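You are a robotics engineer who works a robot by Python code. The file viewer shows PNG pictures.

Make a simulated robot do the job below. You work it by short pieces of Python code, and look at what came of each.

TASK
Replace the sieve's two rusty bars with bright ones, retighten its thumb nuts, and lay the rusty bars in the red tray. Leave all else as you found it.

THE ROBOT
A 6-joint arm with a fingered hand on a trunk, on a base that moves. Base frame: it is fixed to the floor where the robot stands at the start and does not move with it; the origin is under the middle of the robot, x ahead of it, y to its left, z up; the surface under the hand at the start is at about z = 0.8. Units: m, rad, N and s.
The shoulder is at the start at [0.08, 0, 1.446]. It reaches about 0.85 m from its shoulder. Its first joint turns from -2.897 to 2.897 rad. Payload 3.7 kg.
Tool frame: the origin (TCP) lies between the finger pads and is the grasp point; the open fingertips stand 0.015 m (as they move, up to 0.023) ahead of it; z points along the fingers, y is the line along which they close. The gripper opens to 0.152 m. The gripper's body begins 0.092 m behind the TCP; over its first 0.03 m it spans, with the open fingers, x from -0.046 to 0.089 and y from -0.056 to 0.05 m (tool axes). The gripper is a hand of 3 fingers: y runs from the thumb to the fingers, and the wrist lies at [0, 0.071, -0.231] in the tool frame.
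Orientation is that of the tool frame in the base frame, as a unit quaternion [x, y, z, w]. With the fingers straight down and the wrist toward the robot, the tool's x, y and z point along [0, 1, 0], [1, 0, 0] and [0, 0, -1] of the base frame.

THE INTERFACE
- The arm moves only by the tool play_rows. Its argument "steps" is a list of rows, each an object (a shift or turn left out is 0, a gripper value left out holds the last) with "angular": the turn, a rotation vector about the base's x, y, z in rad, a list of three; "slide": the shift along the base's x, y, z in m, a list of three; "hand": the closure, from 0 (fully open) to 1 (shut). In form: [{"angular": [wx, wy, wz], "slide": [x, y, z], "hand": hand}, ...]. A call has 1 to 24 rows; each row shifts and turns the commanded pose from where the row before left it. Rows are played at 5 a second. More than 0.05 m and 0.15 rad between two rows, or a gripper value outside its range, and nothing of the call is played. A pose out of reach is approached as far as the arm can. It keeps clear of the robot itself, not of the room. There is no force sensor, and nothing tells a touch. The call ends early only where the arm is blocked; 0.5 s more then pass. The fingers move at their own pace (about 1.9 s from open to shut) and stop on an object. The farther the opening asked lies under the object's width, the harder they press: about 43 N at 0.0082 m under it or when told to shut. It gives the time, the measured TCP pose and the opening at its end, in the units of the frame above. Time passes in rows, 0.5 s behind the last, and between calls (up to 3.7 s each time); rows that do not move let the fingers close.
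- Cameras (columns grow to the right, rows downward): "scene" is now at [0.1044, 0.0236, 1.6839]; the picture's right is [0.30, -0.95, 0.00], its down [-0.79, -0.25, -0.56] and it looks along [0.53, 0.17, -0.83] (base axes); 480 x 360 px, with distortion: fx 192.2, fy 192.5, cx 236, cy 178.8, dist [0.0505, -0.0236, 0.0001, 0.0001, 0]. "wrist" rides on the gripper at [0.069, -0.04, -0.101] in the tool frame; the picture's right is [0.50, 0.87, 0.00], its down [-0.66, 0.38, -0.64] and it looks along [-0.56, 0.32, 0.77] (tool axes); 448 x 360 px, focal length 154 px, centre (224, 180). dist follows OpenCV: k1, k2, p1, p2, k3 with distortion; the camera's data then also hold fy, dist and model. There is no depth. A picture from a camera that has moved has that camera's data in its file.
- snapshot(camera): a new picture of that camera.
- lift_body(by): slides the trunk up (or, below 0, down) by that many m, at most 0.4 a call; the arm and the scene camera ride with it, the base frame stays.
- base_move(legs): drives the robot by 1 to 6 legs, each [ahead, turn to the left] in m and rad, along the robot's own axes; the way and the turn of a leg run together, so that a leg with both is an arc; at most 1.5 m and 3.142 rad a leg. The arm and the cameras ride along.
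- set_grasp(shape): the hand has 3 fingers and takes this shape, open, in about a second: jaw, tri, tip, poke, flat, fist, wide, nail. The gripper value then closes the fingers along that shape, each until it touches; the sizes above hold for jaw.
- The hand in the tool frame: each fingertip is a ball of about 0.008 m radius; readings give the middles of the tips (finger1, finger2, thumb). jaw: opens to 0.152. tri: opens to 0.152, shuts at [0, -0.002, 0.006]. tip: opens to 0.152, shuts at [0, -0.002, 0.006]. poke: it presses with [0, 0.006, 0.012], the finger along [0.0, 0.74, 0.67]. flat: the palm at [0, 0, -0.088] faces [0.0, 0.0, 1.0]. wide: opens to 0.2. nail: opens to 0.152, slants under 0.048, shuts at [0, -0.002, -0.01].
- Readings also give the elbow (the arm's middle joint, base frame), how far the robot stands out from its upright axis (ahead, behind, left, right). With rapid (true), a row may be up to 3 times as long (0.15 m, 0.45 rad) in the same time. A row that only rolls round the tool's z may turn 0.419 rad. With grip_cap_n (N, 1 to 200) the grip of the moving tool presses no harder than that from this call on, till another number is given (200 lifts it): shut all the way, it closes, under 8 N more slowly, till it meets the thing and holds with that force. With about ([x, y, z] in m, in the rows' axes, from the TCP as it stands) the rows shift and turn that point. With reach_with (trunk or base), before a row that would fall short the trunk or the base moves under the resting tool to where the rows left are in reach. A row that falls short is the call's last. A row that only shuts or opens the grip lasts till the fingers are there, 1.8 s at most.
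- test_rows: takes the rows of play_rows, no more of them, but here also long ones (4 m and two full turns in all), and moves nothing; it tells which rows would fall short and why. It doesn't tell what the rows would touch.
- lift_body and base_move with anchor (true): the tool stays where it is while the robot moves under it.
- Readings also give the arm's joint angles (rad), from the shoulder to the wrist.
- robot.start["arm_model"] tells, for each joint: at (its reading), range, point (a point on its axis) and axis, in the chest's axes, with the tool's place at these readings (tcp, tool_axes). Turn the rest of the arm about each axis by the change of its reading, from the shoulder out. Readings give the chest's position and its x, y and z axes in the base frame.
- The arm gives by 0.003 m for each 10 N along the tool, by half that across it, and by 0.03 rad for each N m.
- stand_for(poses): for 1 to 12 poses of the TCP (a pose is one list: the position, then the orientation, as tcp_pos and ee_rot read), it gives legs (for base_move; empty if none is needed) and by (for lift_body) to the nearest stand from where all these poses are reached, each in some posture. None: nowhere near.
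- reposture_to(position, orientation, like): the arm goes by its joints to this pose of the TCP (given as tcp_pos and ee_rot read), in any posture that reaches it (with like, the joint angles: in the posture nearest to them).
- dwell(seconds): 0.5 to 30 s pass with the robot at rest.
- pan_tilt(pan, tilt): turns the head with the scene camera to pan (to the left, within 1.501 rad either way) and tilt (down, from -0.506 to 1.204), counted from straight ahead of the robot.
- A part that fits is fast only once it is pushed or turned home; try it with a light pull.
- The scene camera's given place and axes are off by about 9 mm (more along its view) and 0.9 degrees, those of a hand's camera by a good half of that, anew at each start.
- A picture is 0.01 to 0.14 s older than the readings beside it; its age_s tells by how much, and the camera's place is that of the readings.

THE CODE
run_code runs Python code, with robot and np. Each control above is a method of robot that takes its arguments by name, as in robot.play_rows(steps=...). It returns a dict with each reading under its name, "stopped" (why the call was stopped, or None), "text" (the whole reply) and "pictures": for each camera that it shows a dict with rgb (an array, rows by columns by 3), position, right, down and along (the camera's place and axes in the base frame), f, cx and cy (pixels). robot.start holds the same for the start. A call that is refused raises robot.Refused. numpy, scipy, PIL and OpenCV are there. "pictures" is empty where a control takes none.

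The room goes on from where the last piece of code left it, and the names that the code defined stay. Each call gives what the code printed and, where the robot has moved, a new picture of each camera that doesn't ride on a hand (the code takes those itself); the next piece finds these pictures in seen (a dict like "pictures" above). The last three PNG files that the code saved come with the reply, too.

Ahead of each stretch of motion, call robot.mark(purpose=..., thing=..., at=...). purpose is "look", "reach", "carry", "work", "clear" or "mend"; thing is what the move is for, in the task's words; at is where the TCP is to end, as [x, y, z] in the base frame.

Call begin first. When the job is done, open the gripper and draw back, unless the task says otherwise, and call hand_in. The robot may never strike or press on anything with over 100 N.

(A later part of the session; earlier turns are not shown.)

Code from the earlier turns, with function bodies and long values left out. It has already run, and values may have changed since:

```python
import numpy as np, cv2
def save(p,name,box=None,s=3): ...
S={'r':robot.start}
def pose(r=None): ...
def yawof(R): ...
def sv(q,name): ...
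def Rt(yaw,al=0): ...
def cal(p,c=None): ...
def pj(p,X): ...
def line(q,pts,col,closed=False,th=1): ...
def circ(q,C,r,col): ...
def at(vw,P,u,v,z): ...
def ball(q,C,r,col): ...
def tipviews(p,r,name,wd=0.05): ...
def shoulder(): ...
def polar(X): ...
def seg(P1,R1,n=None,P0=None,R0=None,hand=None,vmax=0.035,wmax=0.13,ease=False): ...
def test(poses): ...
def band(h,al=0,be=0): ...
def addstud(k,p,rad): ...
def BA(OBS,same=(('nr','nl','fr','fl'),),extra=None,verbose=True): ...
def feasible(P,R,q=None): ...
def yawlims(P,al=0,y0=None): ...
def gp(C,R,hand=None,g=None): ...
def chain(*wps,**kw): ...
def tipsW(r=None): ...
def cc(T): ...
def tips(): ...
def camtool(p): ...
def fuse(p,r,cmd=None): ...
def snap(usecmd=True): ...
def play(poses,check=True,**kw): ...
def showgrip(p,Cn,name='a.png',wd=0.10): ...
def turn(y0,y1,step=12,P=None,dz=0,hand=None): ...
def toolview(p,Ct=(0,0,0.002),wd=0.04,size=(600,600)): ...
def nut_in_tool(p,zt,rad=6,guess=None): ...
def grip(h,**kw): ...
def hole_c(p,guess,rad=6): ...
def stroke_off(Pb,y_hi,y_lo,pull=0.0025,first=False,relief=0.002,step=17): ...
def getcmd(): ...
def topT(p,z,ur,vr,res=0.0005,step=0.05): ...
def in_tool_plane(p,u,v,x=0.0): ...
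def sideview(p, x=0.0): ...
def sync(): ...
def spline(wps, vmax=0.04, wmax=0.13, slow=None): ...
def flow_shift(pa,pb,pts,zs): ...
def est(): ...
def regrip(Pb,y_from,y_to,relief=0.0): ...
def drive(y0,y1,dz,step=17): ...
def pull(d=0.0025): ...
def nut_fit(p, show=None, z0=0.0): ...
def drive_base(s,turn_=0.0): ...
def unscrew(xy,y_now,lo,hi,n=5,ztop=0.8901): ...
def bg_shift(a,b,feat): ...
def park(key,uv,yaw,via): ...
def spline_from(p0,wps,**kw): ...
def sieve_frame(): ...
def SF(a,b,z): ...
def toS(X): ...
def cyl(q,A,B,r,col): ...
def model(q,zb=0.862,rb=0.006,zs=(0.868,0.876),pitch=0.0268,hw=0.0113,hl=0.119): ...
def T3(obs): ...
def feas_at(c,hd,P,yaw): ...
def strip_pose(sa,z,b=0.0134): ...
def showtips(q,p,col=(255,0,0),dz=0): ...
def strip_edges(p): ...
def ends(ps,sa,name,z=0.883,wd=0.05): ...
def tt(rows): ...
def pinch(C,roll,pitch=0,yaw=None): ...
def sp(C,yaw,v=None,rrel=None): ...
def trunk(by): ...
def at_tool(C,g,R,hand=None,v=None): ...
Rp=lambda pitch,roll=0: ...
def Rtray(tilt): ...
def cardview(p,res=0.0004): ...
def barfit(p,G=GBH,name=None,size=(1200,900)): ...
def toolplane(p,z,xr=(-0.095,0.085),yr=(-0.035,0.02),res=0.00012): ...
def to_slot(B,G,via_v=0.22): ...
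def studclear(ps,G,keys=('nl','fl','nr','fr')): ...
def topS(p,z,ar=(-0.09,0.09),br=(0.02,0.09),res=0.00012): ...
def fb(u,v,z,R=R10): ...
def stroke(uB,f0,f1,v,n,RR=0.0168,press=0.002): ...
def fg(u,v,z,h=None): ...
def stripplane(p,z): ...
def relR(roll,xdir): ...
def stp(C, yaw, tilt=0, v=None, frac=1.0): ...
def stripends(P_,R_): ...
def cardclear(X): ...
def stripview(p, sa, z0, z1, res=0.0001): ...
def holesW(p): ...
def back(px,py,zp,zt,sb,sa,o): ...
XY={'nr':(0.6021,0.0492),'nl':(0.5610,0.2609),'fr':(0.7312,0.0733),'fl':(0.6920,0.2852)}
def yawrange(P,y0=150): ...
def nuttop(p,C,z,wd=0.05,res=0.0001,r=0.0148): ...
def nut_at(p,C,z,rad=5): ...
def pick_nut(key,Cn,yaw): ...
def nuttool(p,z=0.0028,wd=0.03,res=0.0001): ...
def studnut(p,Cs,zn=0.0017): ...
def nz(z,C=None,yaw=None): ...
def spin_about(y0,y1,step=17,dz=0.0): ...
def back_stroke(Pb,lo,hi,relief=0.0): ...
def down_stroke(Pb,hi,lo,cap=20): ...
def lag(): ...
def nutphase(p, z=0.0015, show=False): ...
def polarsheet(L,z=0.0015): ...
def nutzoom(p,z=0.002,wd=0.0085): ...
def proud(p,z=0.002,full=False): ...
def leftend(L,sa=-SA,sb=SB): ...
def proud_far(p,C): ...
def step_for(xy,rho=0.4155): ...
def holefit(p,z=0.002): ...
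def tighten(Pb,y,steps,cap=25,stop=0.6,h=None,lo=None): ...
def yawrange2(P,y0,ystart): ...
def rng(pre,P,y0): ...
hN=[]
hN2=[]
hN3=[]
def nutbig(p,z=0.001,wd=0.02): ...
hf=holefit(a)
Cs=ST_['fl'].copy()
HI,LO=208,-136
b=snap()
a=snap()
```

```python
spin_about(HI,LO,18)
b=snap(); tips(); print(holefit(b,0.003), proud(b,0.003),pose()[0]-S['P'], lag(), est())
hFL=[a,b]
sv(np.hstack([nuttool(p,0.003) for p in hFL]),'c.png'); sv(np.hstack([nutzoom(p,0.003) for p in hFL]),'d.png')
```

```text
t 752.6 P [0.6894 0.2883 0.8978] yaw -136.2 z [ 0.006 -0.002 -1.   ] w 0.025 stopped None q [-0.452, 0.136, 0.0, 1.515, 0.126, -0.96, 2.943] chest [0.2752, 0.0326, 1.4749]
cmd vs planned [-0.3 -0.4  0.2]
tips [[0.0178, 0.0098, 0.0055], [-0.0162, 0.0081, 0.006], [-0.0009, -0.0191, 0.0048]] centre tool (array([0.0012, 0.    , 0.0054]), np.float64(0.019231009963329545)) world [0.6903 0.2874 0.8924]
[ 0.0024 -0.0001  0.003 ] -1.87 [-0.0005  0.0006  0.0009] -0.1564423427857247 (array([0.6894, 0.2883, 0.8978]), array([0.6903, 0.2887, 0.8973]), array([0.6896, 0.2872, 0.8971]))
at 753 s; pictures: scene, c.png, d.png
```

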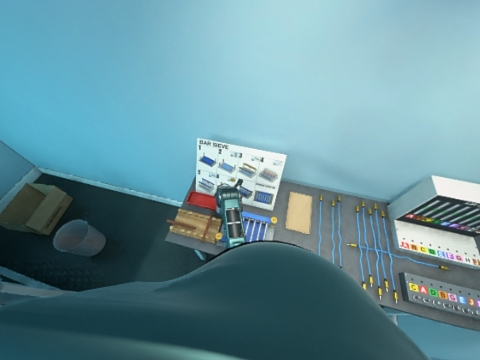

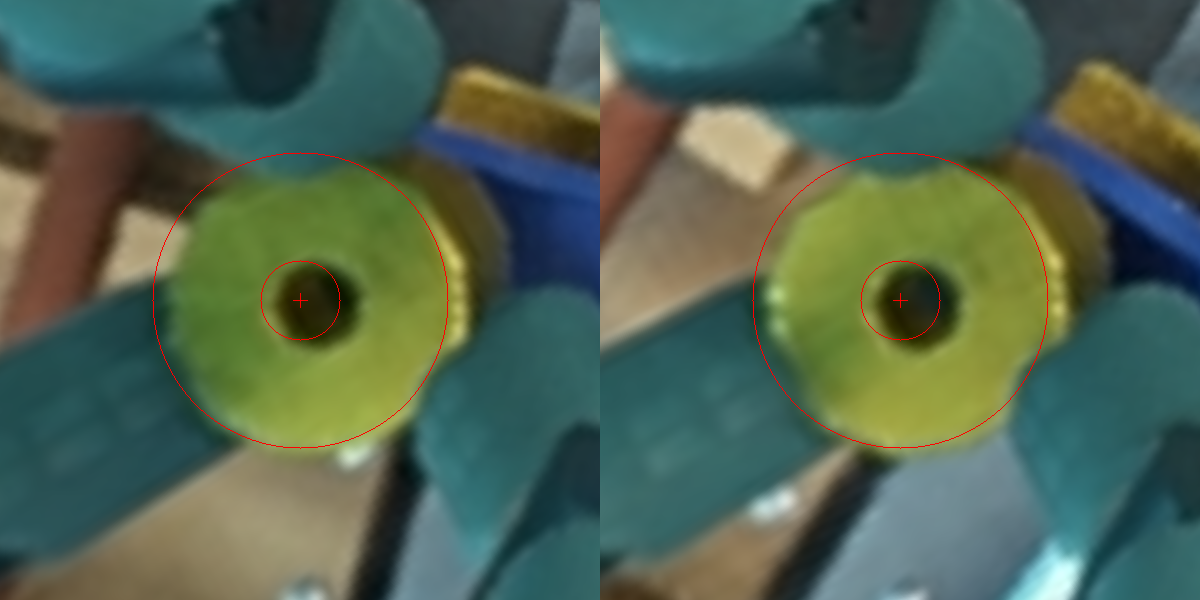

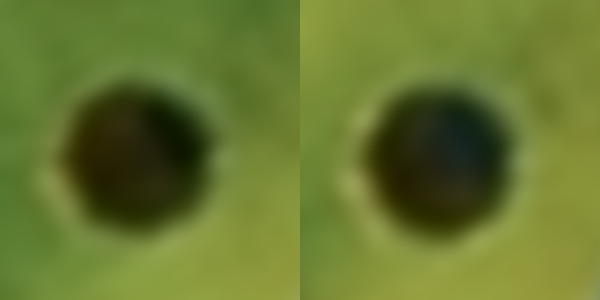

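```python
XF=np.array([0.6912,0.2860])
for zo,zc in ((0.8964,0.8962),(0.8960,0.8955)):
    back_stroke(np.r_[XF,zo],LO,HI)
    a=snap(); hf=holefit(a); print('open',hf,proud(a),(a['tool'][0]+a['tool'][1]@hf)); hFL+=[a]
    assert np.linalg.norm(hf[:2])<0.003
    down_stroke(np.r_[XF,zc],HI,LO)
    b=snap(); tips(); print(holefit(b),proud(b),lag()); hFL+=[b]
    assert np.linalg.norm((pose()[0]-S['P'])[:2])<0.004
sv(np.hstack([nutzoom(p) for p in hFL[-4:]]),'c.png')
```

```text
t 757.7 P [0.6906 0.2871 0.8956] yaw -152.0 z [ 0.006 -0.001 -1.   ] w 0.0495 stopped None q [-0.506, 0.134, 0.0, 1.511, -0.136, -0.955, -2.939] chest [0.2736, 0.0309, 1.4752]
  dev mm [-0.6  1.1 -0.8] deg [-0.08 -0.35 -0.01]
open [ 0.0002 -0.0008  0.002 ] -1.04 [0.6918 0.2869 0.894 ]
t 763.4 P [0.6903 0.2843 0.8946] yaw -136.2 z [-0.006  0.002 -1.   ] w 0.0265 stopped None q [-0.442, 0.138, 0.0, 1.503, 0.138, -0.958, 2.93] chest [0.2732, 0.0307, 1.4752]
  dev mm [-0.9 -1.7 -1.6] deg [ 0.13  0.32 -0.16]
tips [[0.0156, 0.0097, 0.0045], [-0.0164, 0.0082, 0.005], [0.0001, -0.0204, 0.005]] centre tool (array([ 0.0001, -0.0014,  0.0048]), np.float64(0.019049715172542666)) world [0.6913 0.2852 0.8898]
[-0.0002 -0.0013  0.002 ] -1.43 -0.1564423427857247
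t 768.5 P [0.6901 0.2854 0.8954] yaw -152.1 z [ 0.005 -0.003 -1.   ] w 0.0486 stopped None q [-0.506, 0.138, 0.0, 1.508, -0.138, -0.96, -2.936] chest [0.2736, 0.0308, 1.4752]
  dev mm [-1.1 -0.6 -0.6] deg [-0.18 -0.29 -0.1 ]
open [ 0.0008 -0.0011  0.002 ] -2.17 [0.6922 0.2858 0.8936]
t 774.4 P [0.6906 0.2861 0.8925] yaw -136.4 z [ 0.003  0.001 -1.   ] w 0.0241 stopped None q [-0.447, 0.134, 0.0, 1.506, 0.129, -0.949, 2.939] chest [0.2757, 0.0336, 1.4738]
  dev mm [-0.6  0.1 -3. ] deg [ 0.06 -0.15 -0.41]
tips [[0.017, 0.0094, 0.0056], [-0.0173, 0.01, 0.0049], [-0.0004, -0.0188, 0.0047]] centre tool (array([-0.0003,  0.0006,  0.0051]), np.float64(0.01941213424673672)) world [0.69   0.2859 0.8874]
[ 0.001  -0.0001  0.002 ] -1.95 -0.41222888877914987
at 774 s; pictures: scene, c.png
```

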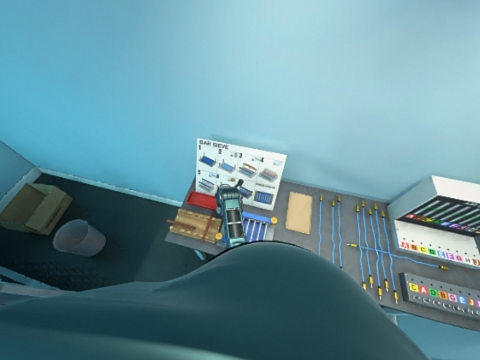

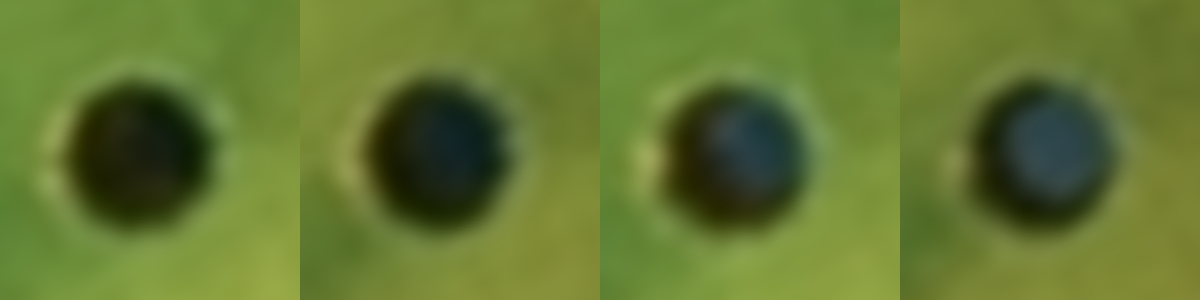

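```python
XF=np.array([0.6913,0.2859])
back_stroke(np.r_[XF,0.8959],LO,HI)
a=snap(); hf=holefit(a); print('open',hf,proud(a)); hFL+=[a]
assert np.linalg.norm(hf[:2])<0.003
down_stroke(np.r_[XF,0.8951],HI,LO)
b=snap(); tips(); print(holefit(b),proud(b),lag()); hFL+=[b]
assert np.linalg.norm((pose()[0]-S['P'])[:2])<0.004
back_stroke(np.r_[XF,0.8959],LO,HI)
a=snap(); hf=holefit(a); print('open',hf,proud(a)); hFL+=[a]
sv(np.hstack([nutzoom(p) for p in hFL[-3:]]),'c.png')
```

```text
t 779.4 P [0.6911 0.2851 0.8954] yaw -152.2 z [-0.002 -0.003 -1.   ] w 0.0474 stopped None q [-0.506, 0.14, 0.0, 1.506, -0.134, -0.962, -2.937] chest [0.2759, 0.0302, 1.4752]
  dev mm [-0.2 -0.8 -0.5] deg [-0.2   0.12 -0.16]
open [ 0.0019 -0.0017  0.002 ] -1.96
t 785.1 P [0.6937 0.2855 0.8932] yaw -136.5 z [-0.004 -0.    -1.   ] w 0.0233 stopped None q [-0.443, 0.143, 0.0, 1.494, 0.133, -0.951, 2.937] chest [0.2759, 0.0315, 1.4748]
  dev mm [ 2.4 -0.4 -1.9] deg [-0.02  0.26 -0.52]
tips [[0.0153, 0.0092, 0.0065], [-0.0171, 0.0104, 0.0053], [0.0003, -0.0182, 0.0053]] centre tool (array([-0.0012,  0.0005,  0.0057]), np.float64(0.01871628326364409)) world [0.6925 0.2861 0.8875]
[-0.0006  0.0008  0.002 ] -0.89 -0.517517804443357
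t 790.2 P [0.6917 0.287  0.8956] yaw -152.0 z [ 0.005 -0.003 -1.   ] w 0.0499 stopped None q [-0.506, 0.138, 0.0, 1.504, -0.138, -0.955, -2.936] chest [0.2757, 0.032, 1.4742]
  dev mm [ 0.4  1.1 -0.3] deg [-0.18 -0.29 -0.01]
open [ 0.002  -0.0011  0.002 ] -0.84
at 790 s; pictures: scene, c.png
```

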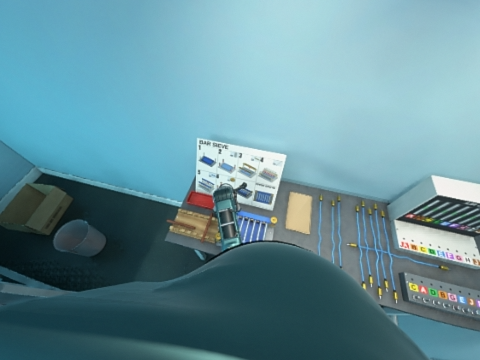

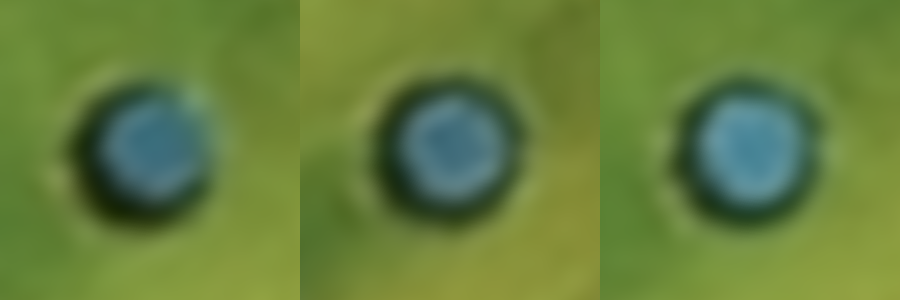

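```python
PF=np.r_[0.6916,0.2858,0.8948]; hF=[]
y=tighten(PF,HI,[150,45,45],cap=25,h=hF,stop=0.9)
sv(polarsheet(hF),'c.png'); sv(np.hstack([nutbig(p) for p in hF]),'d.png')
```

```text
t 793.9 P [0.6917 0.2876 0.8935] yaw 57.7 z [-0.002 -0.006 -1.   ] w 0.0263 stopped None q [-0.529, 0.675, 0.0, 0.613, -0.227, -1.957, -0.34] chest [0.2765, 0.034, 1.4754]
  dev mm [ 0.1  1.8 -1.3] deg [-0.33  0.09 -0.27]
yaw 58 lag -0.27 proud -0.13 [[0.0165, 0.009, 0.0054], [-0.0158, 0.0098, 0.0053], [-0.0004, -0.0205, 0.0051]]
t 795.3 P [0.6925 0.2867 0.8931] yaw 13.1 z [ 0.003 -0.005 -1.   ] w 0.0264 stopped None q [-0.419, 0.661, 0.0, 0.642, 0.232, -1.962, 0.36] chest [0.2768, 0.033, 1.4754]
  dev mm [ 0.9  0.9 -1.7] deg [-0.3  -0.2   0.07]
yaw 13 lag 0.07 proud 0.11 [[0.0165, 0.009, 0.0054], [-0.0158, 0.0098, 0.0053], [-0.0004, -0.0205, 0.0051]]
t 796.8 P [0.6919 0.2847 0.8945] yaw -31.6 z [-0.002 -0.008 -1.   ] w 0.0264 stopped None q [-0.328, 0.494, 0.0, 0.955, 0.597, -1.813, 1.068] chest [0.2761, 0.0327, 1.4749]
  dev mm [ 0.3 -1.1 -0.3] deg [-0.47  0.13  0.41]
yaw -32 lag 0.41 proud -10.84 [[0.0165, 0.009, 0.0054], [-0.0158, 0.0085, 0.0044], [-0.0004, -0.0205, 0.0051]]
at 797 s; pictures: scene, c.png, d.png
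```

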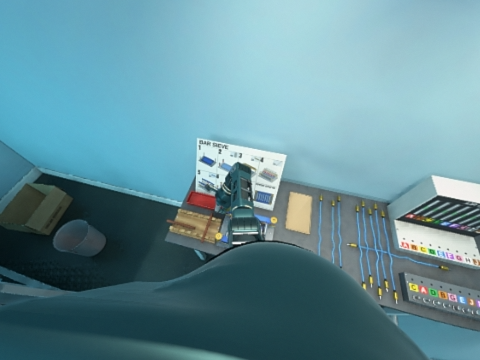

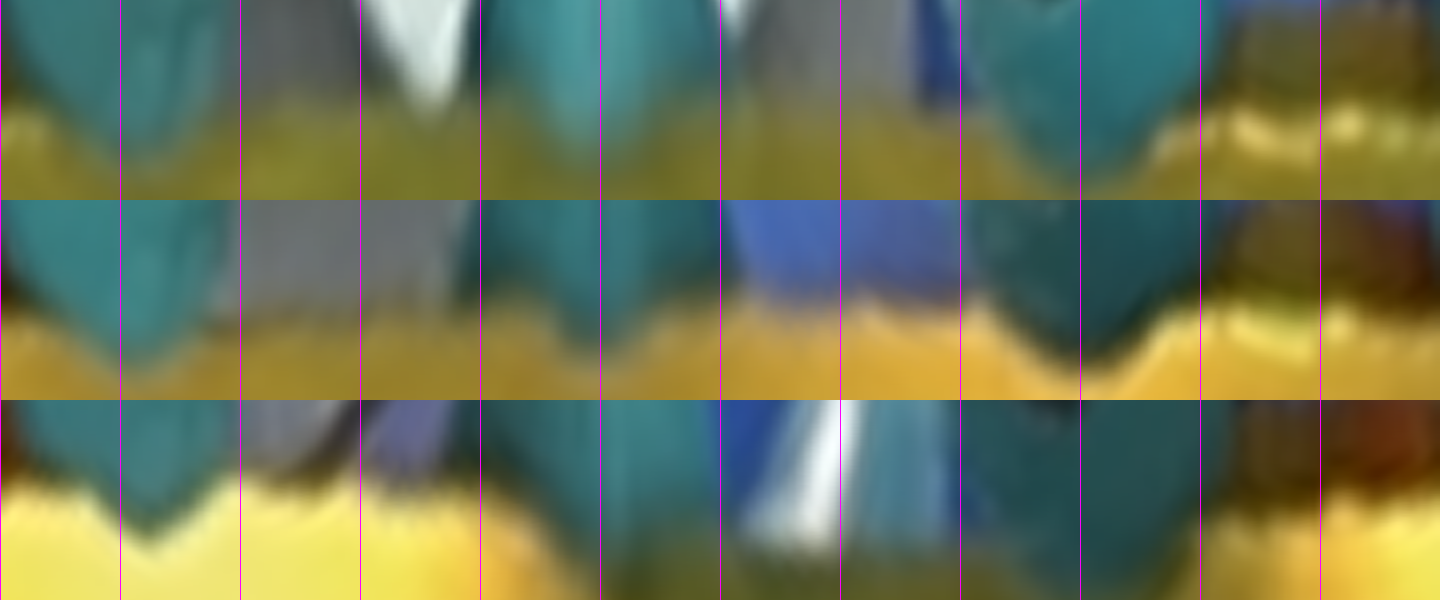

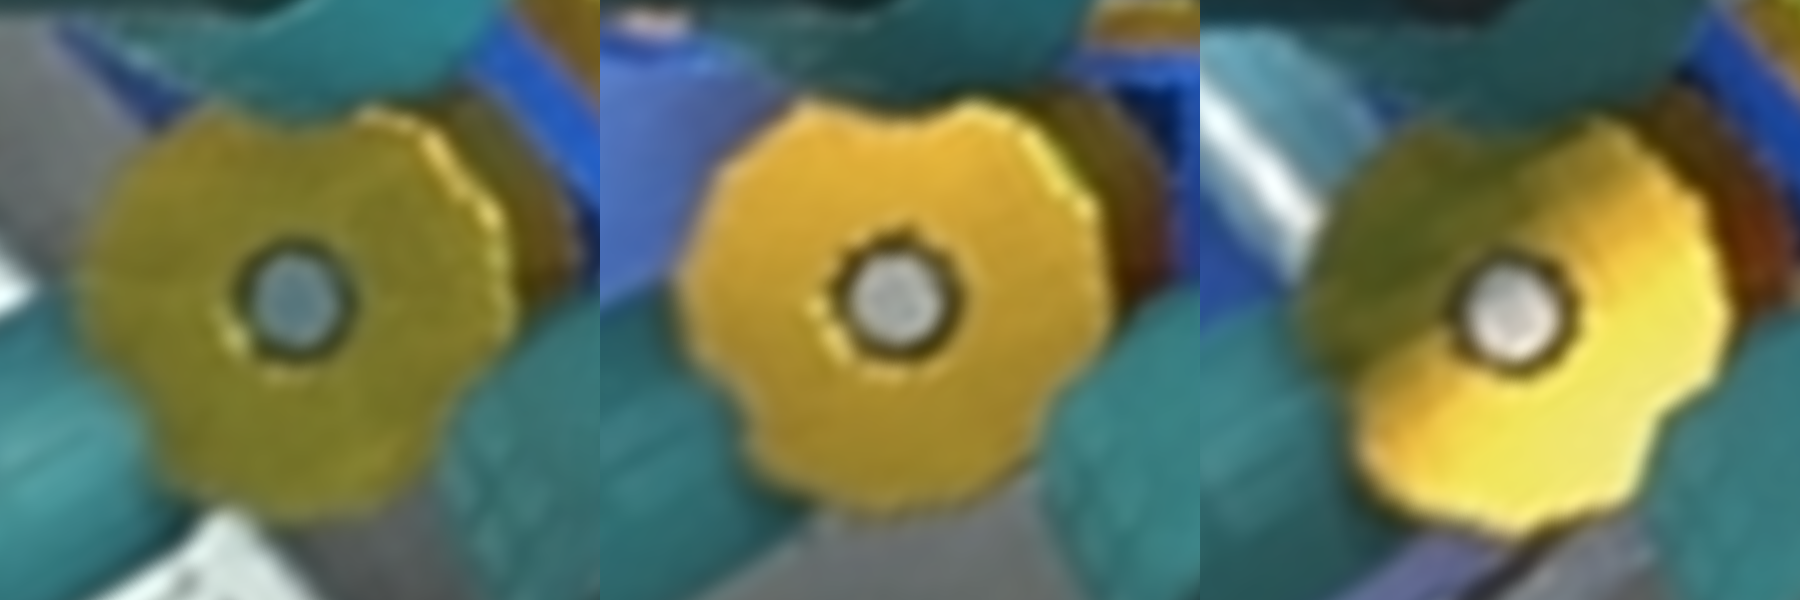

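```python
y=tighten(PF,y,[45],cap=None,h=hF,stop=0.9)
sv(polarsheet(hF),'c.png'); sv(np.hstack([nutbig(p) for p in hF[-3:]]),'d.png')
```

```text
t 798.3 P [0.6914 0.2872 0.8952] yaw -76.7 z [ 0.    -0.002 -1.   ] w 0.0264 stopped None q [-0.309, 0.293, 0.0, 1.286, 0.684, -1.433, 1.751] chest [0.276, 0.0325, 1.4757]
  dev mm [-0.2  1.4  0.4] deg [-0.11 -0.01  0.33]
yaw -77 lag 0.33 proud 0.24 [[0.0166, 0.0095, 0.0052], [-0.0167, 0.0103, 0.005], [-0.0001, -0.0178, 0.0048]]
at 798 s; pictures: scene, c.png, d.png
```

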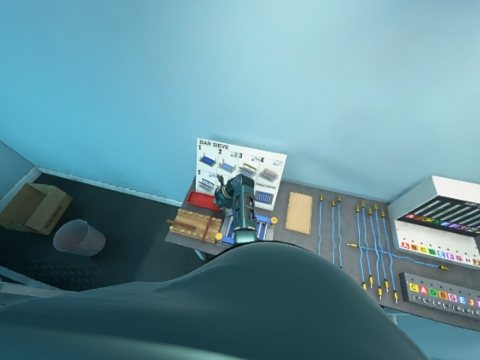

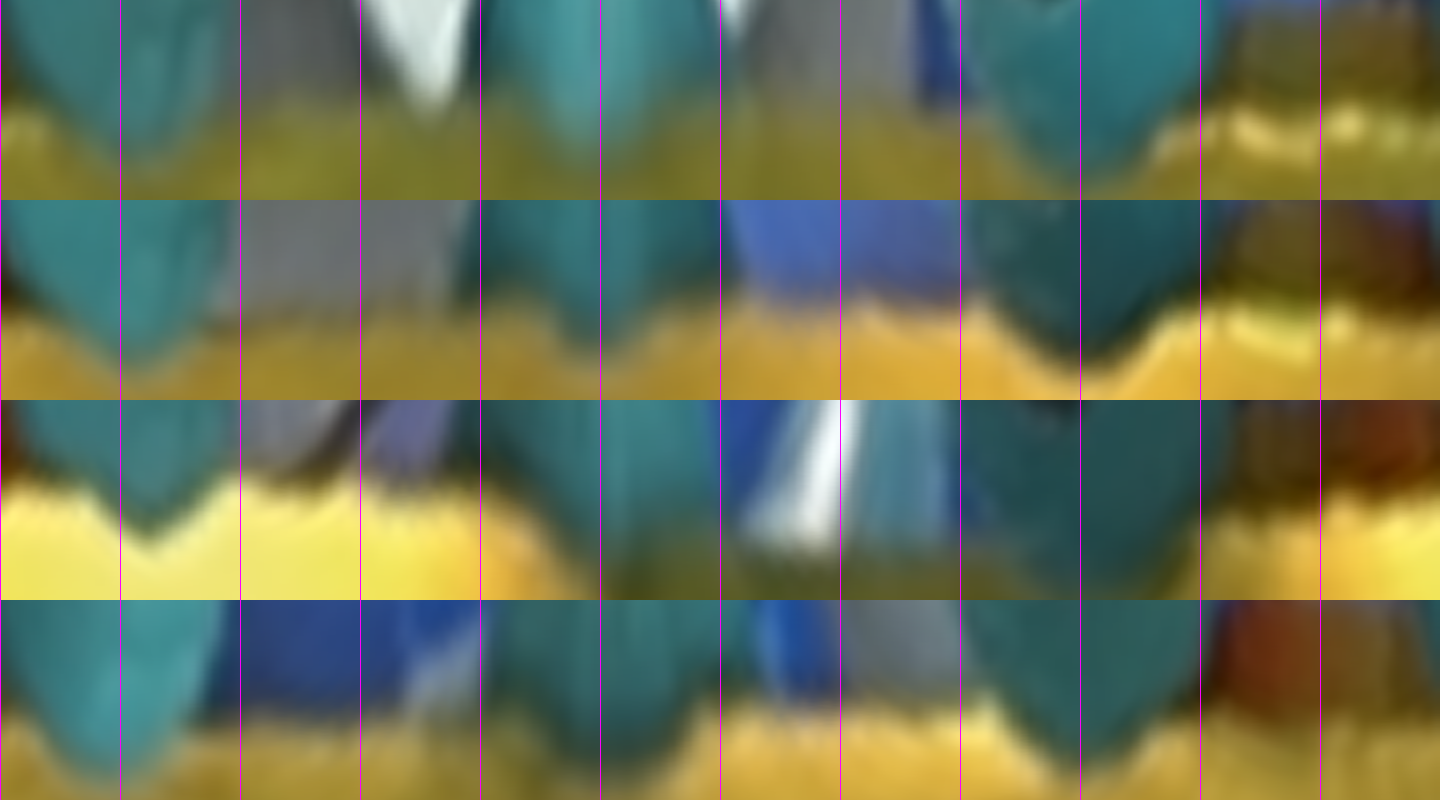

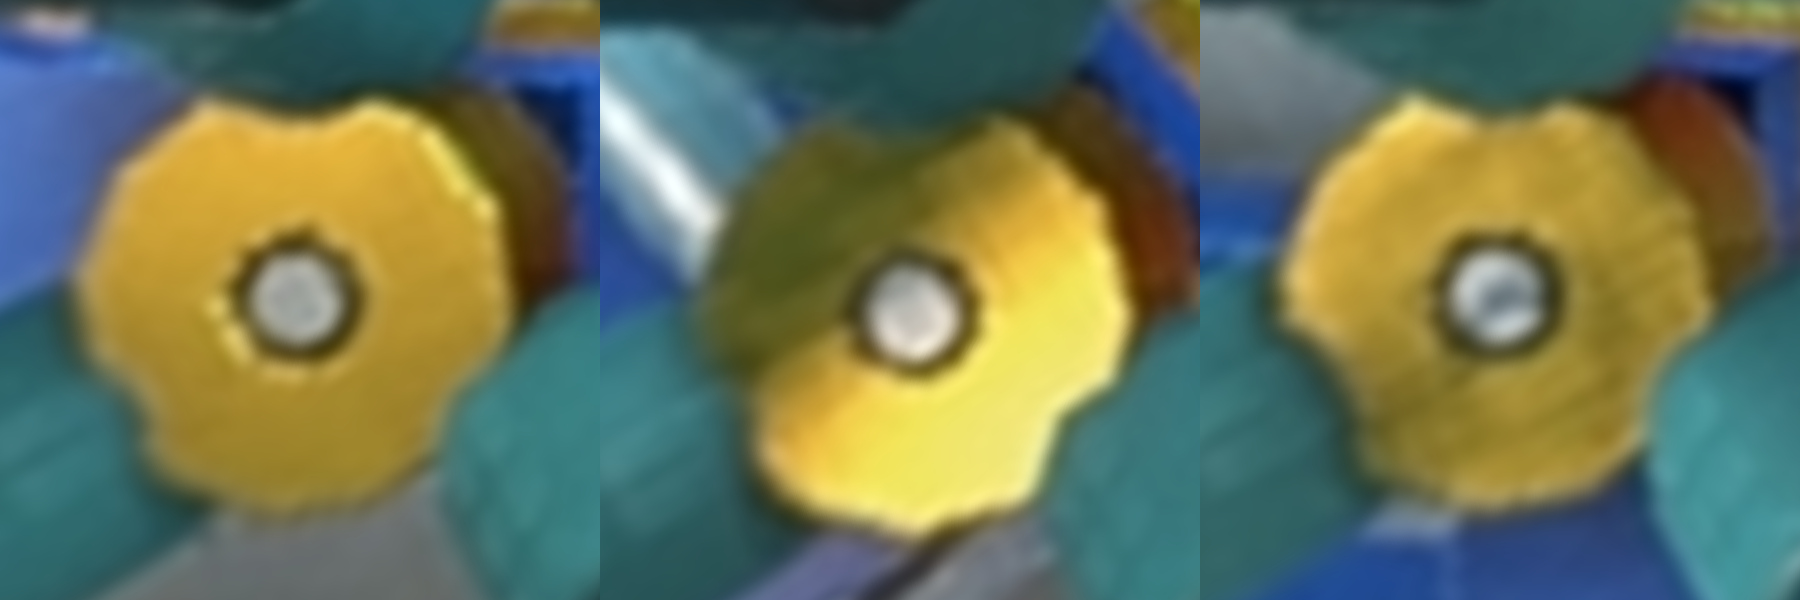

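```python
y=tighten(PF,y,[48],cap=38,h=hF,stop=0.9)
sv(polarsheet(hF[-3:]),'c.png'); sv(np.hstack([nutbig(p) for p in hF[-2:]]),'d.png'); print(holefit(hF[-1]),est())
```

```text
t 800.0 P [0.688 0.287 0.895] yaw -124.4 z [ 0.001  0.002 -1.   ] w 0.0274 stopped None q [-0.408, 0.147, 0.0, 1.492, 0.309, -1.004, 2.649] chest [0.2743, 0.0331, 1.4741]
  dev mm [-3.6  1.2  0.2] deg [ 0.11 -0.03  0.56]
yaw -125 lag 0.56 proud 0.15 [[0.0181, 0.01, 0.0046], [-0.0137, 0.0076, 0.0038], [0.0001, -0.0187, 0.005]]
[ 0.0044 -0.0017  0.002 ] (array([0.688, 0.287, 0.895]), array([0.6892, 0.2875, 0.894 ]), array([0.6909, 0.2856, 0.8941]))
at 800 s; pictures: scene, c.png, d.png
```

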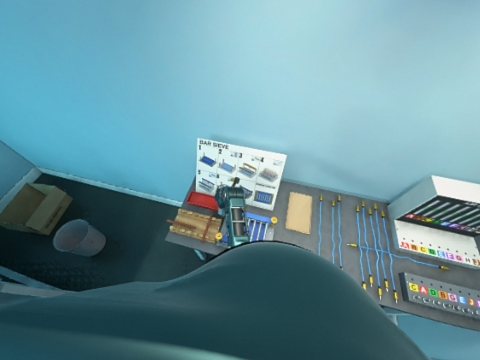

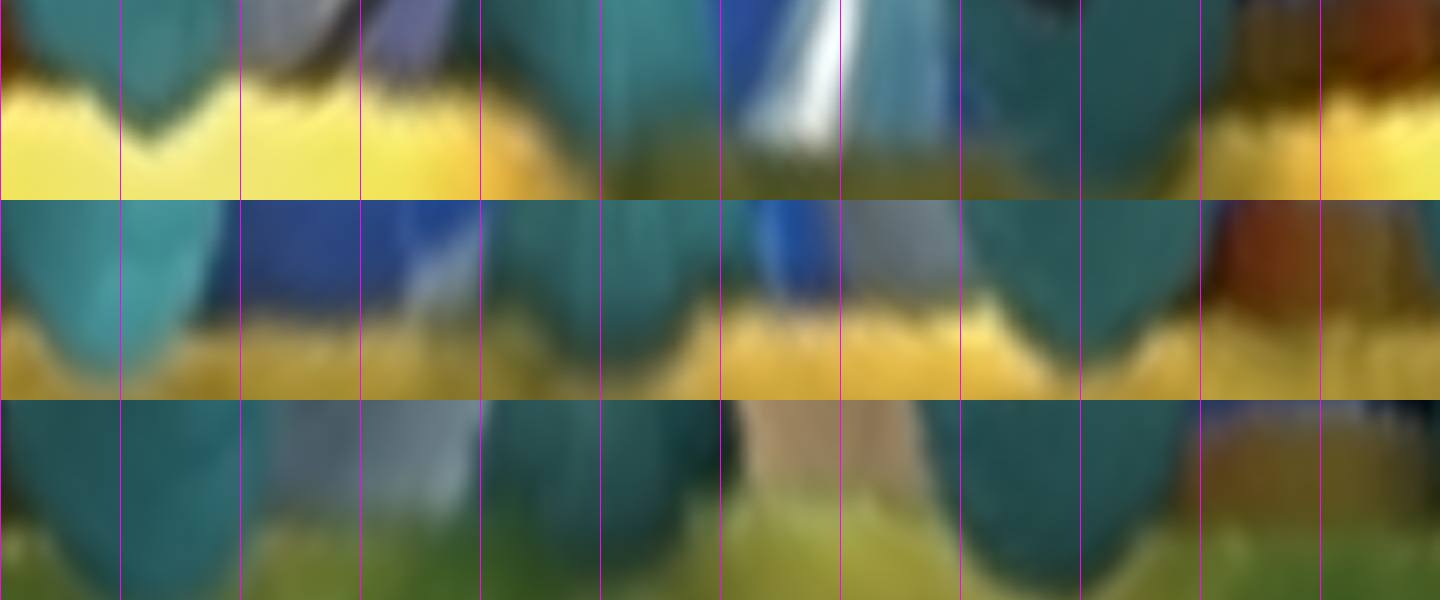

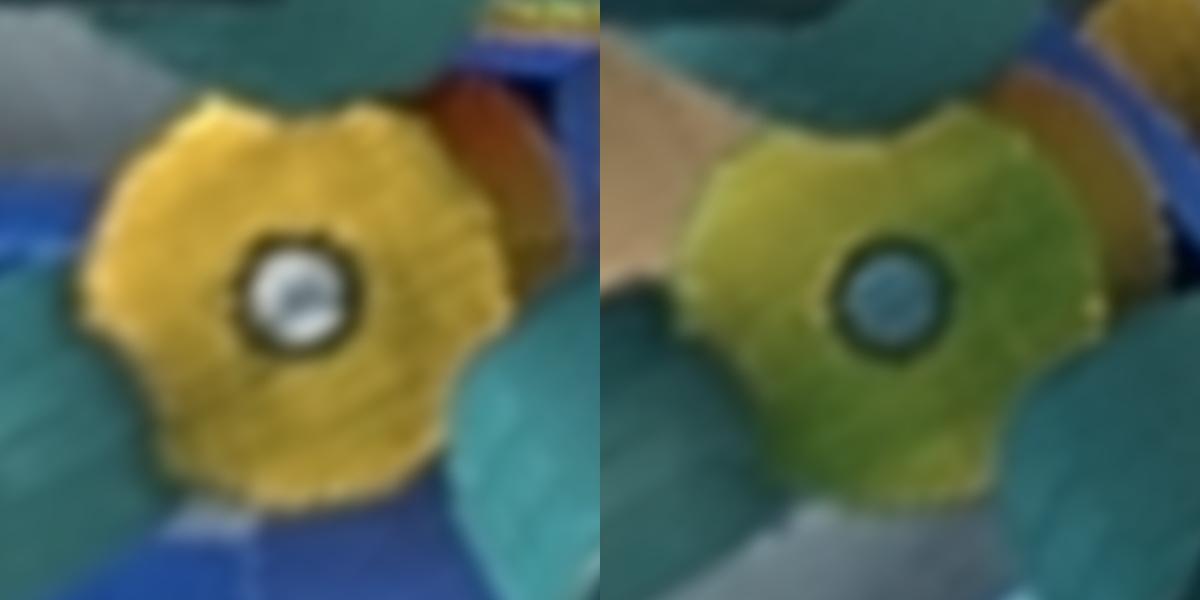

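```python
from scipy.ndimage import gaussian_filter
def phase12(p,z=0.0015,secs=((62,118),(188,238)),show=False,C=None):
    P,R=p['tool']; c=cal(p)
    if C is None:
        C=nut_in_tool(p,z,6)[0]; C=nut_in_tool(p,z,6,guess=P+R@C)[0]
    th=np.radians(np.arange(0,360,1.0)); rr=np.arange(0.0115,0.0185,0.00005)
    T_,R_=np.meshgrid(th,rr,indexing='ij')
    W=P+np.stack([C[0]+R_*np.cos(T_),C[1]+R_*np.sin(T_),np.full(T_.shape,z)],-1).reshape(-1,3)@R.T
    uv=pj(c,W).astype(np.float32)
    im=cv2.remap(np.ascontiguousarray(p['rgb']).astype(np.float32),uv[:,0].reshape(T_.shape),uv[:,1].reshape(T_.shape),cv2.INTER_LANCZOS4)
    out=[];E=[]
    for a,b in secs:
        ed=[]
        for t in range(a,b):
            prof=im[t%360]; ci=prof[8:28].mean(0); co=prof[-45:-20].mean(0); d=ci-co
            f=(prof-co)@d/(d@d); 
            k=np.argmax(f[25:]<0.5)+25; ed.append((rr[k-1]+(rr[k]-rr[k-1])*(f[k-1]-0.5)/max(f[k-1]-f[k],1e-6),np.linalg.norm(d)))
        ed=np.array(ed); t=np.radians(np.arange(a,b)); tm=t-t.mean()
        A=np.stack([np.ones_like(t),tm,np.cos(12*t),np.sin(12*t)],1); w=np.clip(ed[:,1],0,120)/120
        q=np.linalg.lstsq(A*w[:,None],ed[:,0]*w*1000,rcond=None)[0]
        out.append((round(np.degrees(np.arctan2(q[3],q[2]))/12%30,1),round(np.hypot(q[2],q[3]),2),round(np.std(A@q-ed[:,0]*1000),2))); E.append(ed[:,0])
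    return out
for nm,L in (('FL',hF),('NR1',hN),('NR2',hN2),('NR3',hN3)):
    for p in L: print(nm,round(yawof(p['tool'][1])),phase12(p))
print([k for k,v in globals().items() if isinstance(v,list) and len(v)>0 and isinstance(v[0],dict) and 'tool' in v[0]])
```

```text
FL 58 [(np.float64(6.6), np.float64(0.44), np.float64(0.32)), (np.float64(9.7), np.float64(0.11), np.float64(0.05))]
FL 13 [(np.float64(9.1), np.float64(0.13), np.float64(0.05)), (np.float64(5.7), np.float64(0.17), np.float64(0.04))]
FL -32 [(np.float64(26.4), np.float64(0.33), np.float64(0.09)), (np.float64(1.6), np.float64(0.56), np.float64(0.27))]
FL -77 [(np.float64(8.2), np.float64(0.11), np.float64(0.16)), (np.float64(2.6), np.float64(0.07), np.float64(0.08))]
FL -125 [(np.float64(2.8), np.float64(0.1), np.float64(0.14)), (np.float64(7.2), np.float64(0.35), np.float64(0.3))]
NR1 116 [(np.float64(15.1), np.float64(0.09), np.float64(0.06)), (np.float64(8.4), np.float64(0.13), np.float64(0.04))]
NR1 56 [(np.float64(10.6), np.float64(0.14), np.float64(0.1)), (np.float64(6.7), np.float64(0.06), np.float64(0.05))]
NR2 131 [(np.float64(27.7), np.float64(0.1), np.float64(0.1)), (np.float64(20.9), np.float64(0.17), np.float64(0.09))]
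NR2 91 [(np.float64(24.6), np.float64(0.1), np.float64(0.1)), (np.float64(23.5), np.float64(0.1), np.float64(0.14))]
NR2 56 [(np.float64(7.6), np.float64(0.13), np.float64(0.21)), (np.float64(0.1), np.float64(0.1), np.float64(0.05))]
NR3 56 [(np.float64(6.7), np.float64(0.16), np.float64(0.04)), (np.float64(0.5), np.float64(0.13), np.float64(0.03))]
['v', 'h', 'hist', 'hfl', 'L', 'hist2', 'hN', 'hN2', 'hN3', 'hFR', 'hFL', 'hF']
at 800 s; pictures: none, as the robot has not moved
```

```python
def rowp(p):
    try:
        ph=phase12(p); return round(yawof(p['tool'][1])),p['tool'][0].round(4),'proud',proud(p),'ph',[(float(a),float(b)) for a,b,c in ph],'w',round(cc(p['tips'])[1],4)
    except Exception as e: return str(e)
for nm in ('h','hist','hist2','hfl','hFL','hF'):
    print(nm)
    for p in globals()[nm]: print('  ',rowp(p))
```

```text
h
   (-172, array([0.5617, 0.2624, 0.8939]), 'proud', np.float64(-0.51), 'ph', [(25.2, 0.11), (18.4, 0.15)], 'w', np.float64(0.0314))
   (108, array([0.5613, 0.2621, 0.8936]), 'proud', np.float64(-0.05), 'ph', [(19.4, 0.18), (17.7, 0.2)], 'w', np.float64(0.0197))
   (68, array([0.561 , 0.2618, 0.8933]), 'proud', np.float64(0.09), 'ph', [(22.3, 0.71), (5.0, 0.25)], 'w', np.float64(0.0197))
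   (28, array([0.5614, 0.2619, 0.8945]), 'proud', np.float64(0.33), 'ph', [(19.5, 0.18), (13.3, 0.16)], 'w', np.float64(0.0197))
   (-12, array([0.5633, 0.2604, 0.8939]), 'proud', np.float64(0.12), 'ph', [(4.9, 0.27), (9.2, 0.08)], 'w', np.float64(0.0183))
hist
   (-153, array([0.5607, 0.2623, 0.8953]), 'proud', np.float64(-2.63), 'ph', [(9.2, 0.16), (1.4, 0.15)], 'w', np.float64(0.0324))
   (-137, array([0.5619, 0.2623, 0.8936]), 'proud', np.float64(-2.02), 'ph', [(6.0, 0.17), (3.9, 0.29)], 'w', np.float64(0.0192))
   (-153, array([0.5598, 0.2619, 0.8952]), 'proud', np.float64(-2.01), 'ph', [(20.8, 0.14), (13.5, 0.22)], 'w', np.float64(0.0323))
   (-137, array([0.566 , 0.2671, 0.8952]), 'proud', np.float64(-102.19), 'ph', [(20.2, 0.4), (15.7, 0.44)], 'w', np.float64(0.0187))
hist2
   (177, array([0.6024, 0.0498, 0.8941]), 'proud', np.float64(0.71), 'ph', [(22.3, 0.12), (24.4, 0.3)], 'w', np.float64(0.0325))
   (137, array([0.6019, 0.0489, 0.8929]), 'proud', np.float64(0.9), 'ph', [(20.1, 0.16), (21.9, 0.07)], 'w', np.float64(0.0193))
   (87, array([0.601 , 0.0488, 0.8928]), 'proud', np.float64(0.88), 'ph', [(24.6, 0.15), (19.0, 0.12)], 'w', np.float64(0.0193))
hfl
   (-134, array([0.693 , 0.2849, 0.893 ]), 'proud', np.float64(-0.56), 'ph', [(13.8, 0.05), (4.2, 0.06)], 'w', np.float64(0.0331))
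   (-155, array([0.6928, 0.2853, 0.8927]), 'proud', np.float64(-1.83), 'ph', [(20.3, 0.13), (0.4, 0.23)], 'w', np.float64(0.0188))
   (-155, array([0.6919, 0.2852, 0.8938]), 'proud', np.float64(-2.18), 'ph', [(2.5, 0.13), (29.2, 0.43)], 'w', np.float64(0.0188))
   (-155, array([0.6913, 0.2855, 0.8952]), 'proud', np.float64(-2.25), 'ph', [(16.4, 0.16), (23.7, 0.25)], 'w', np.float64(0.0192))
   (-155, array([0.6919, 0.2845, 0.8967]), 'proud', np.float64(1.01), 'ph', [(28.1, 0.43), (3.5, 0.22)], 'w', np.float64(0.0192))
   (-155, array([0.6924, 0.2844, 0.897 ]), 'proud', np.float64(-0.74), 'ph', [(22.6, 0.11), (28.0, 0.16)], 'w', np.float64(0.0197))
hFL
   (-152, array([0.6907, 0.2887, 0.898 ]), 'proud', np.float64(-0.23), 'ph', [(9.8, 0.36), (4.5, 0.42)], 'w', np.float64(0.0192))
   (-136, array([0.69  , 0.2883, 0.8974]), 'proud', np.float64(-1.86), 'ph', [(13.5, 0.24), (0.3, 0.21)], 'w', np.float64(0.0192))
   (-152, array([0.691 , 0.2867, 0.896 ]), 'proud', np.float64(-1.04), 'ph', [(3.4, 0.4), (19.6, 0.06)], 'w', np.float64(0.0323))
   (-136, array([0.6907, 0.286 , 0.8956]), 'proud', np.float64(-1.43), 'ph', [(14.7, 0.23), (9.3, 0.12)], 'w', np.float64(0.019))
   (-152, array([0.6909, 0.286 , 0.8956]), 'proud', np.float64(-2.17), 'ph', [(6.8, 0.45), (27.3, 0.18)], 'w', np.float64(0.0327))
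   (-136, array([0.691 , 0.2866, 0.8939]), 'proud', np.float64(-1.95), 'ph', [(20.9, 0.08), (20.5, 0.2)], 'w', np.float64(0.0194))
   (-152, array([0.6909, 0.2863, 0.8959]), 'proud', np.float64(-1.96), 'ph', [(9.9, 0.41), (5.0, 0.29)], 'w', np.float64(0.0323))
   (-136, array([0.6928, 0.2862, 0.8941]), 'proud', np.float64(-0.89), 'ph', [(10.5, 0.27), (5.0, 0.23)], 'w', np.float64(0.0187))
   (-152, array([0.6918, 0.2864, 0.8954]), 'proud', np.float64(-0.84), 'ph', [(7.9, 0.18), (25.5, 0.23)], 'w', np.float64(0.0328))
hF
   (58, array([0.6921, 0.2872, 0.8941]), 'proud', np.float64(-0.13), 'ph', [(6.6, 0.44), (9.7, 0.11)], 'w', np.float64(0.0193))
   (13, array([0.6923, 0.2862, 0.8933]), 'proud', np.float64(0.11), 'ph', [(9.1, 0.13), (5.7, 0.17)], 'w', np.float64(0.0193))
   (-32, array([0.6922, 0.2855, 0.8943]), 'proud', np.float64(-10.84), 'ph', [(26.4, 0.33), (1.6, 0.56)], 'w', np.float64(0.0191))
   (-77, array([0.6917, 0.287 , 0.8944]), 'proud', np.float64(0.24), 'ph', [(8.2, 0.11), (2.6, 0.07)], 'w', np.float64(0.0189))
   (-125, array([0.6894, 0.2869, 0.8948]), 'proud', np.float64(0.15), 'ph', [(2.8, 0.1), (7.2, 0.35)], 'w', np.float64(0.0185))
at 800 s; pictures: none, as the robot has not moved
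```

```python
PFo=np.r_[0.6912,0.2860,0.8960]; PR=np.r_[XY['fr'],0.8952]
pre=[(PFo,Rt(-20),None),(PFo,Rt(80),None),(PFo,Rt(130),None),(PFo+[0,0,0.03],Rt(160),None),(PR+[0,0,0.03],Rt(170),None),(PR,Rt(170),None)]
rr=rng(pre,PR,170); print(rr)
HR=rr[0][0]-6; LR=rr[1][0]+6
robot.mark(purpose='clear',thing='far left thumb nut',at=[0.6912,0.286,0.926])
play([(S['P'],S['R'],0.68),(PFo,Rt(y+8),None)]+turn(y+8,130,22.5,P=PFo)+[(PFo+[0,0,dz],Rt(yy),None) for dz,yy in ((0.004,138),(0.012,146),(0.022,154),(0.030,161))])
a=snap()
robot.mark(purpose='reach',thing='far right thumb nut',at=PR.tolist())
play(spline([(np.r_[0.711,0.18,0.928],Rt((161+HR)/2),None),(PR+[0,0,0.028],Rt(HR),None)],vmax=0.04,wmax=0.14))
b=snap(); save(a,'a.png',s=2.5); save(b,'b.png',s=2.5)
Cn=nut_at(b,PR,0.891); print(Cn, Cn-PR)
sv(nuttop(b,PR,0.891,wd=0.03),'c.png')
```

```text
[(183, 'row 7 (row 7: joint 6 at its end (1 is at the shoulder); short by 0.001 m and 0.052 rad; no clear post'), (52, 'row 12 (row 12: joint 5 at its end (1 is at the shoulder); short by 0.001 m and 0.052 rad; no clear po')]
t 804.7 P [0.6913 0.2846 0.9254] yaw 160.9 z [-0.    -0.003 -1.   ] w 0.049 stopped None q [-0.628, 0.241, 0.0, 1.48, -0.627, -1.408, -2.026] chest [0.2757, 0.0316, 1.4745]
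  dev mm [ 0.1 -1.4 -0.6] deg [-0.16  0.03 -0.12]
t 806.9 P [0.7303 0.0767 0.9211] yaw 176.7 z [-0.002 -0.004 -1.   ] w 0.049 stopped None q [0.026, 0.028, 0.0, 1.745, -0.134, -1.089, -2.943] chest [0.2758, 0.0315, 1.4745]
  dev mm [-0.9  3.4 -2.1] deg [-0.24  0.09 -0.32]
[0.7324 0.0727 0.891 ] [ 0.0012 -0.0006 -0.0042]
at 807 s; pictures: scene, a.png, b.png, c.png
```

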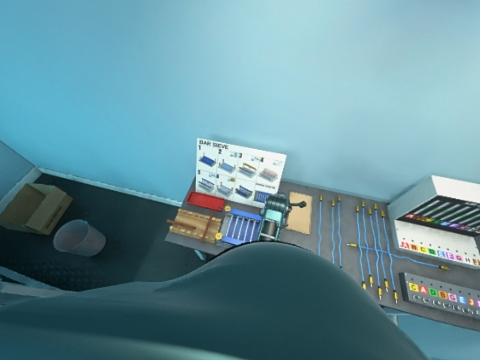

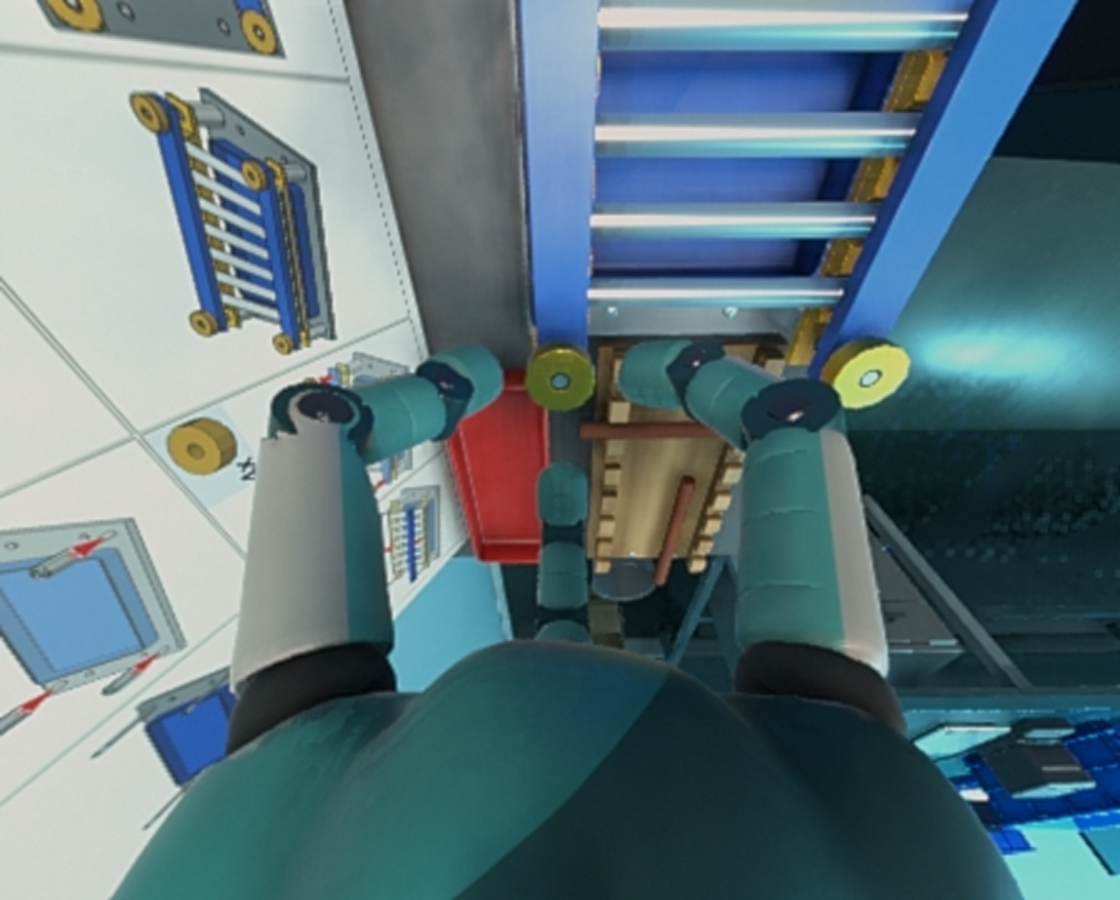

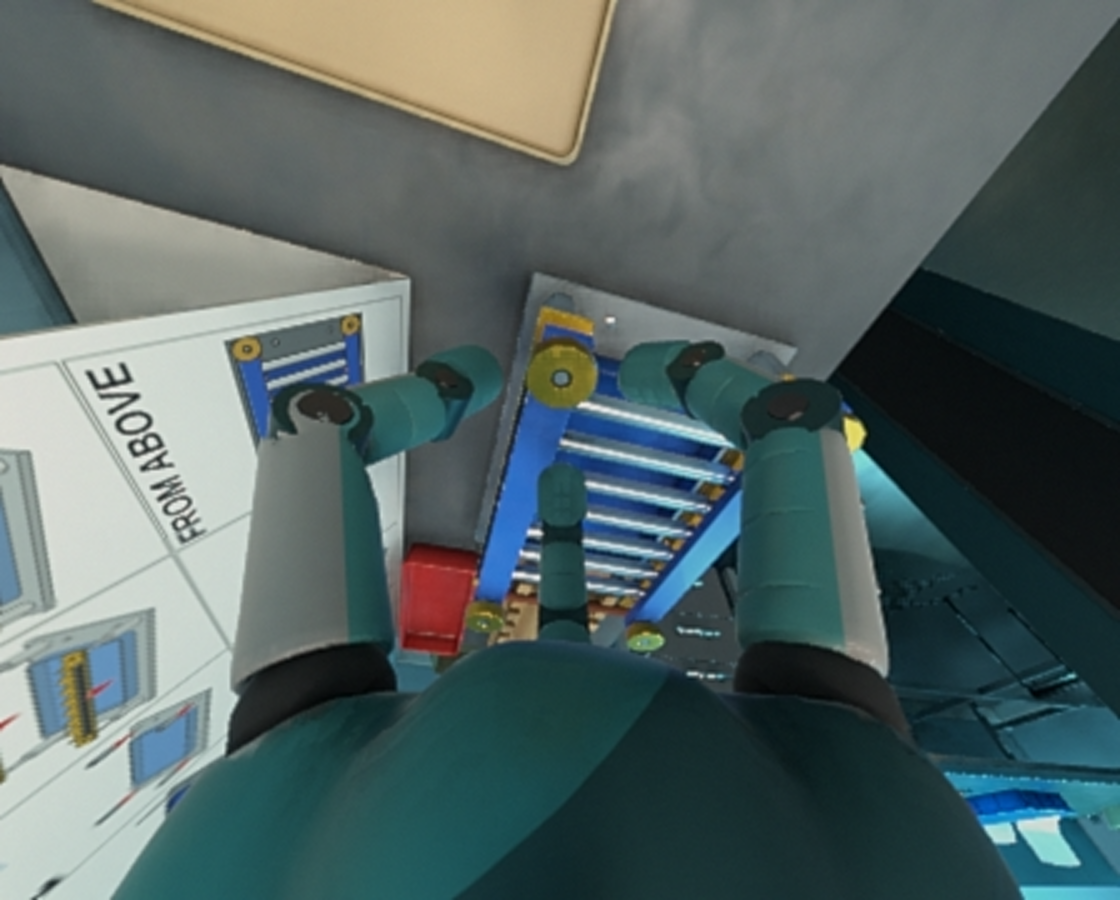

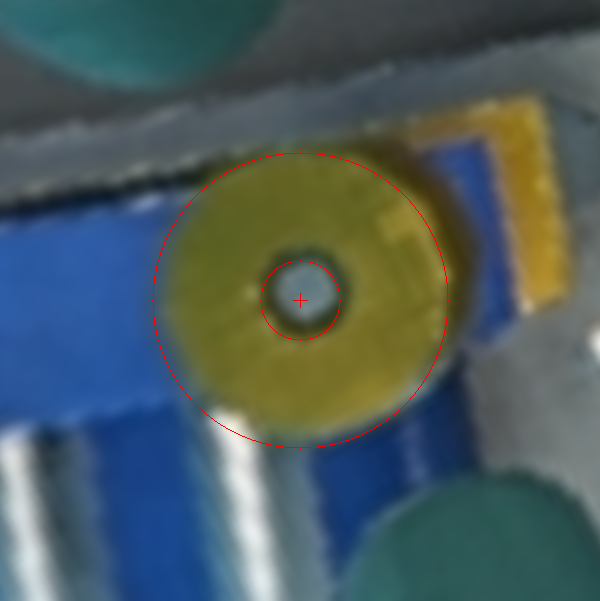

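```python
PR=np.array([0.7318,0.0731,0.8952])
play([(PR+[0,0,dz],S['R'],None) for dz in (0.016,0.007,0.002,0.0)])
a=snap(); hf=holefit(a); print('open',hf,proud(a))
assert np.linalg.norm(hf[:2])<0.003
robot.mark(purpose='work',thing='far right thumb nut',at=[0.7318,0.0731,0.8948])
PRc=np.array([0.7318,0.0731,0.8948]); hR=[]
y=tighten(PRc,HR,[HR-LR],cap=25,h=hR,stop=0.9)
print(rowp(a)); print(rowp(hR[-1]))
sv(np.hstack([nutbig(p) for p in [a]+hR]),'d.png')
```

```text
t 808.3 P [0.7319 0.0746 0.8937] yaw 176.7 z [-0.002 -0.004 -1.   ] w 0.049 stopped None q [0.033, 0.031, 0.0, 1.639, -0.138, -0.984, -2.932] chest [0.2756, 0.0316, 1.4745]
  dev mm [ 0.1  1.5 -1.5] deg [-0.24  0.09 -0.32]
open [ 0.0028 -0.0006  0.002 ] -0.52
t 812.6 P [0.7324 0.0704 0.8931] yaw 58.1 z [ 0.001 -0.002 -1.   ] w 0.0246 stopped None q [-0.063, 0.398, 0.0, 1.121, -0.534, -1.988, -0.902] chest [0.2751, 0.0303, 1.4753]
  dev mm [ 0.6 -2.7 -1.7] deg [-0.14 -0.08  0.09]
yaw 58 lag 0.09 proud 0.03 [[0.0175, 0.0109, 0.0047], [-0.0167, 0.0091, 0.0052], [-0.0001, -0.0169, 0.0048]]
(177, array([0.7323, 0.0743, 0.8947]), 'proud', np.float64(-0.52), 'ph', [(0.2, 0.19), (15.0, 0.31)], 'w', np.float64(0.0322))
(58, array([0.7327, 0.0721, 0.8937]), 'proud', np.float64(0.03), 'ph', [(13.5, 0.05), (8.9, 0.04)], 'w', np.float64(0.0189))
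at 813 s; pictures: scene, d.png
```

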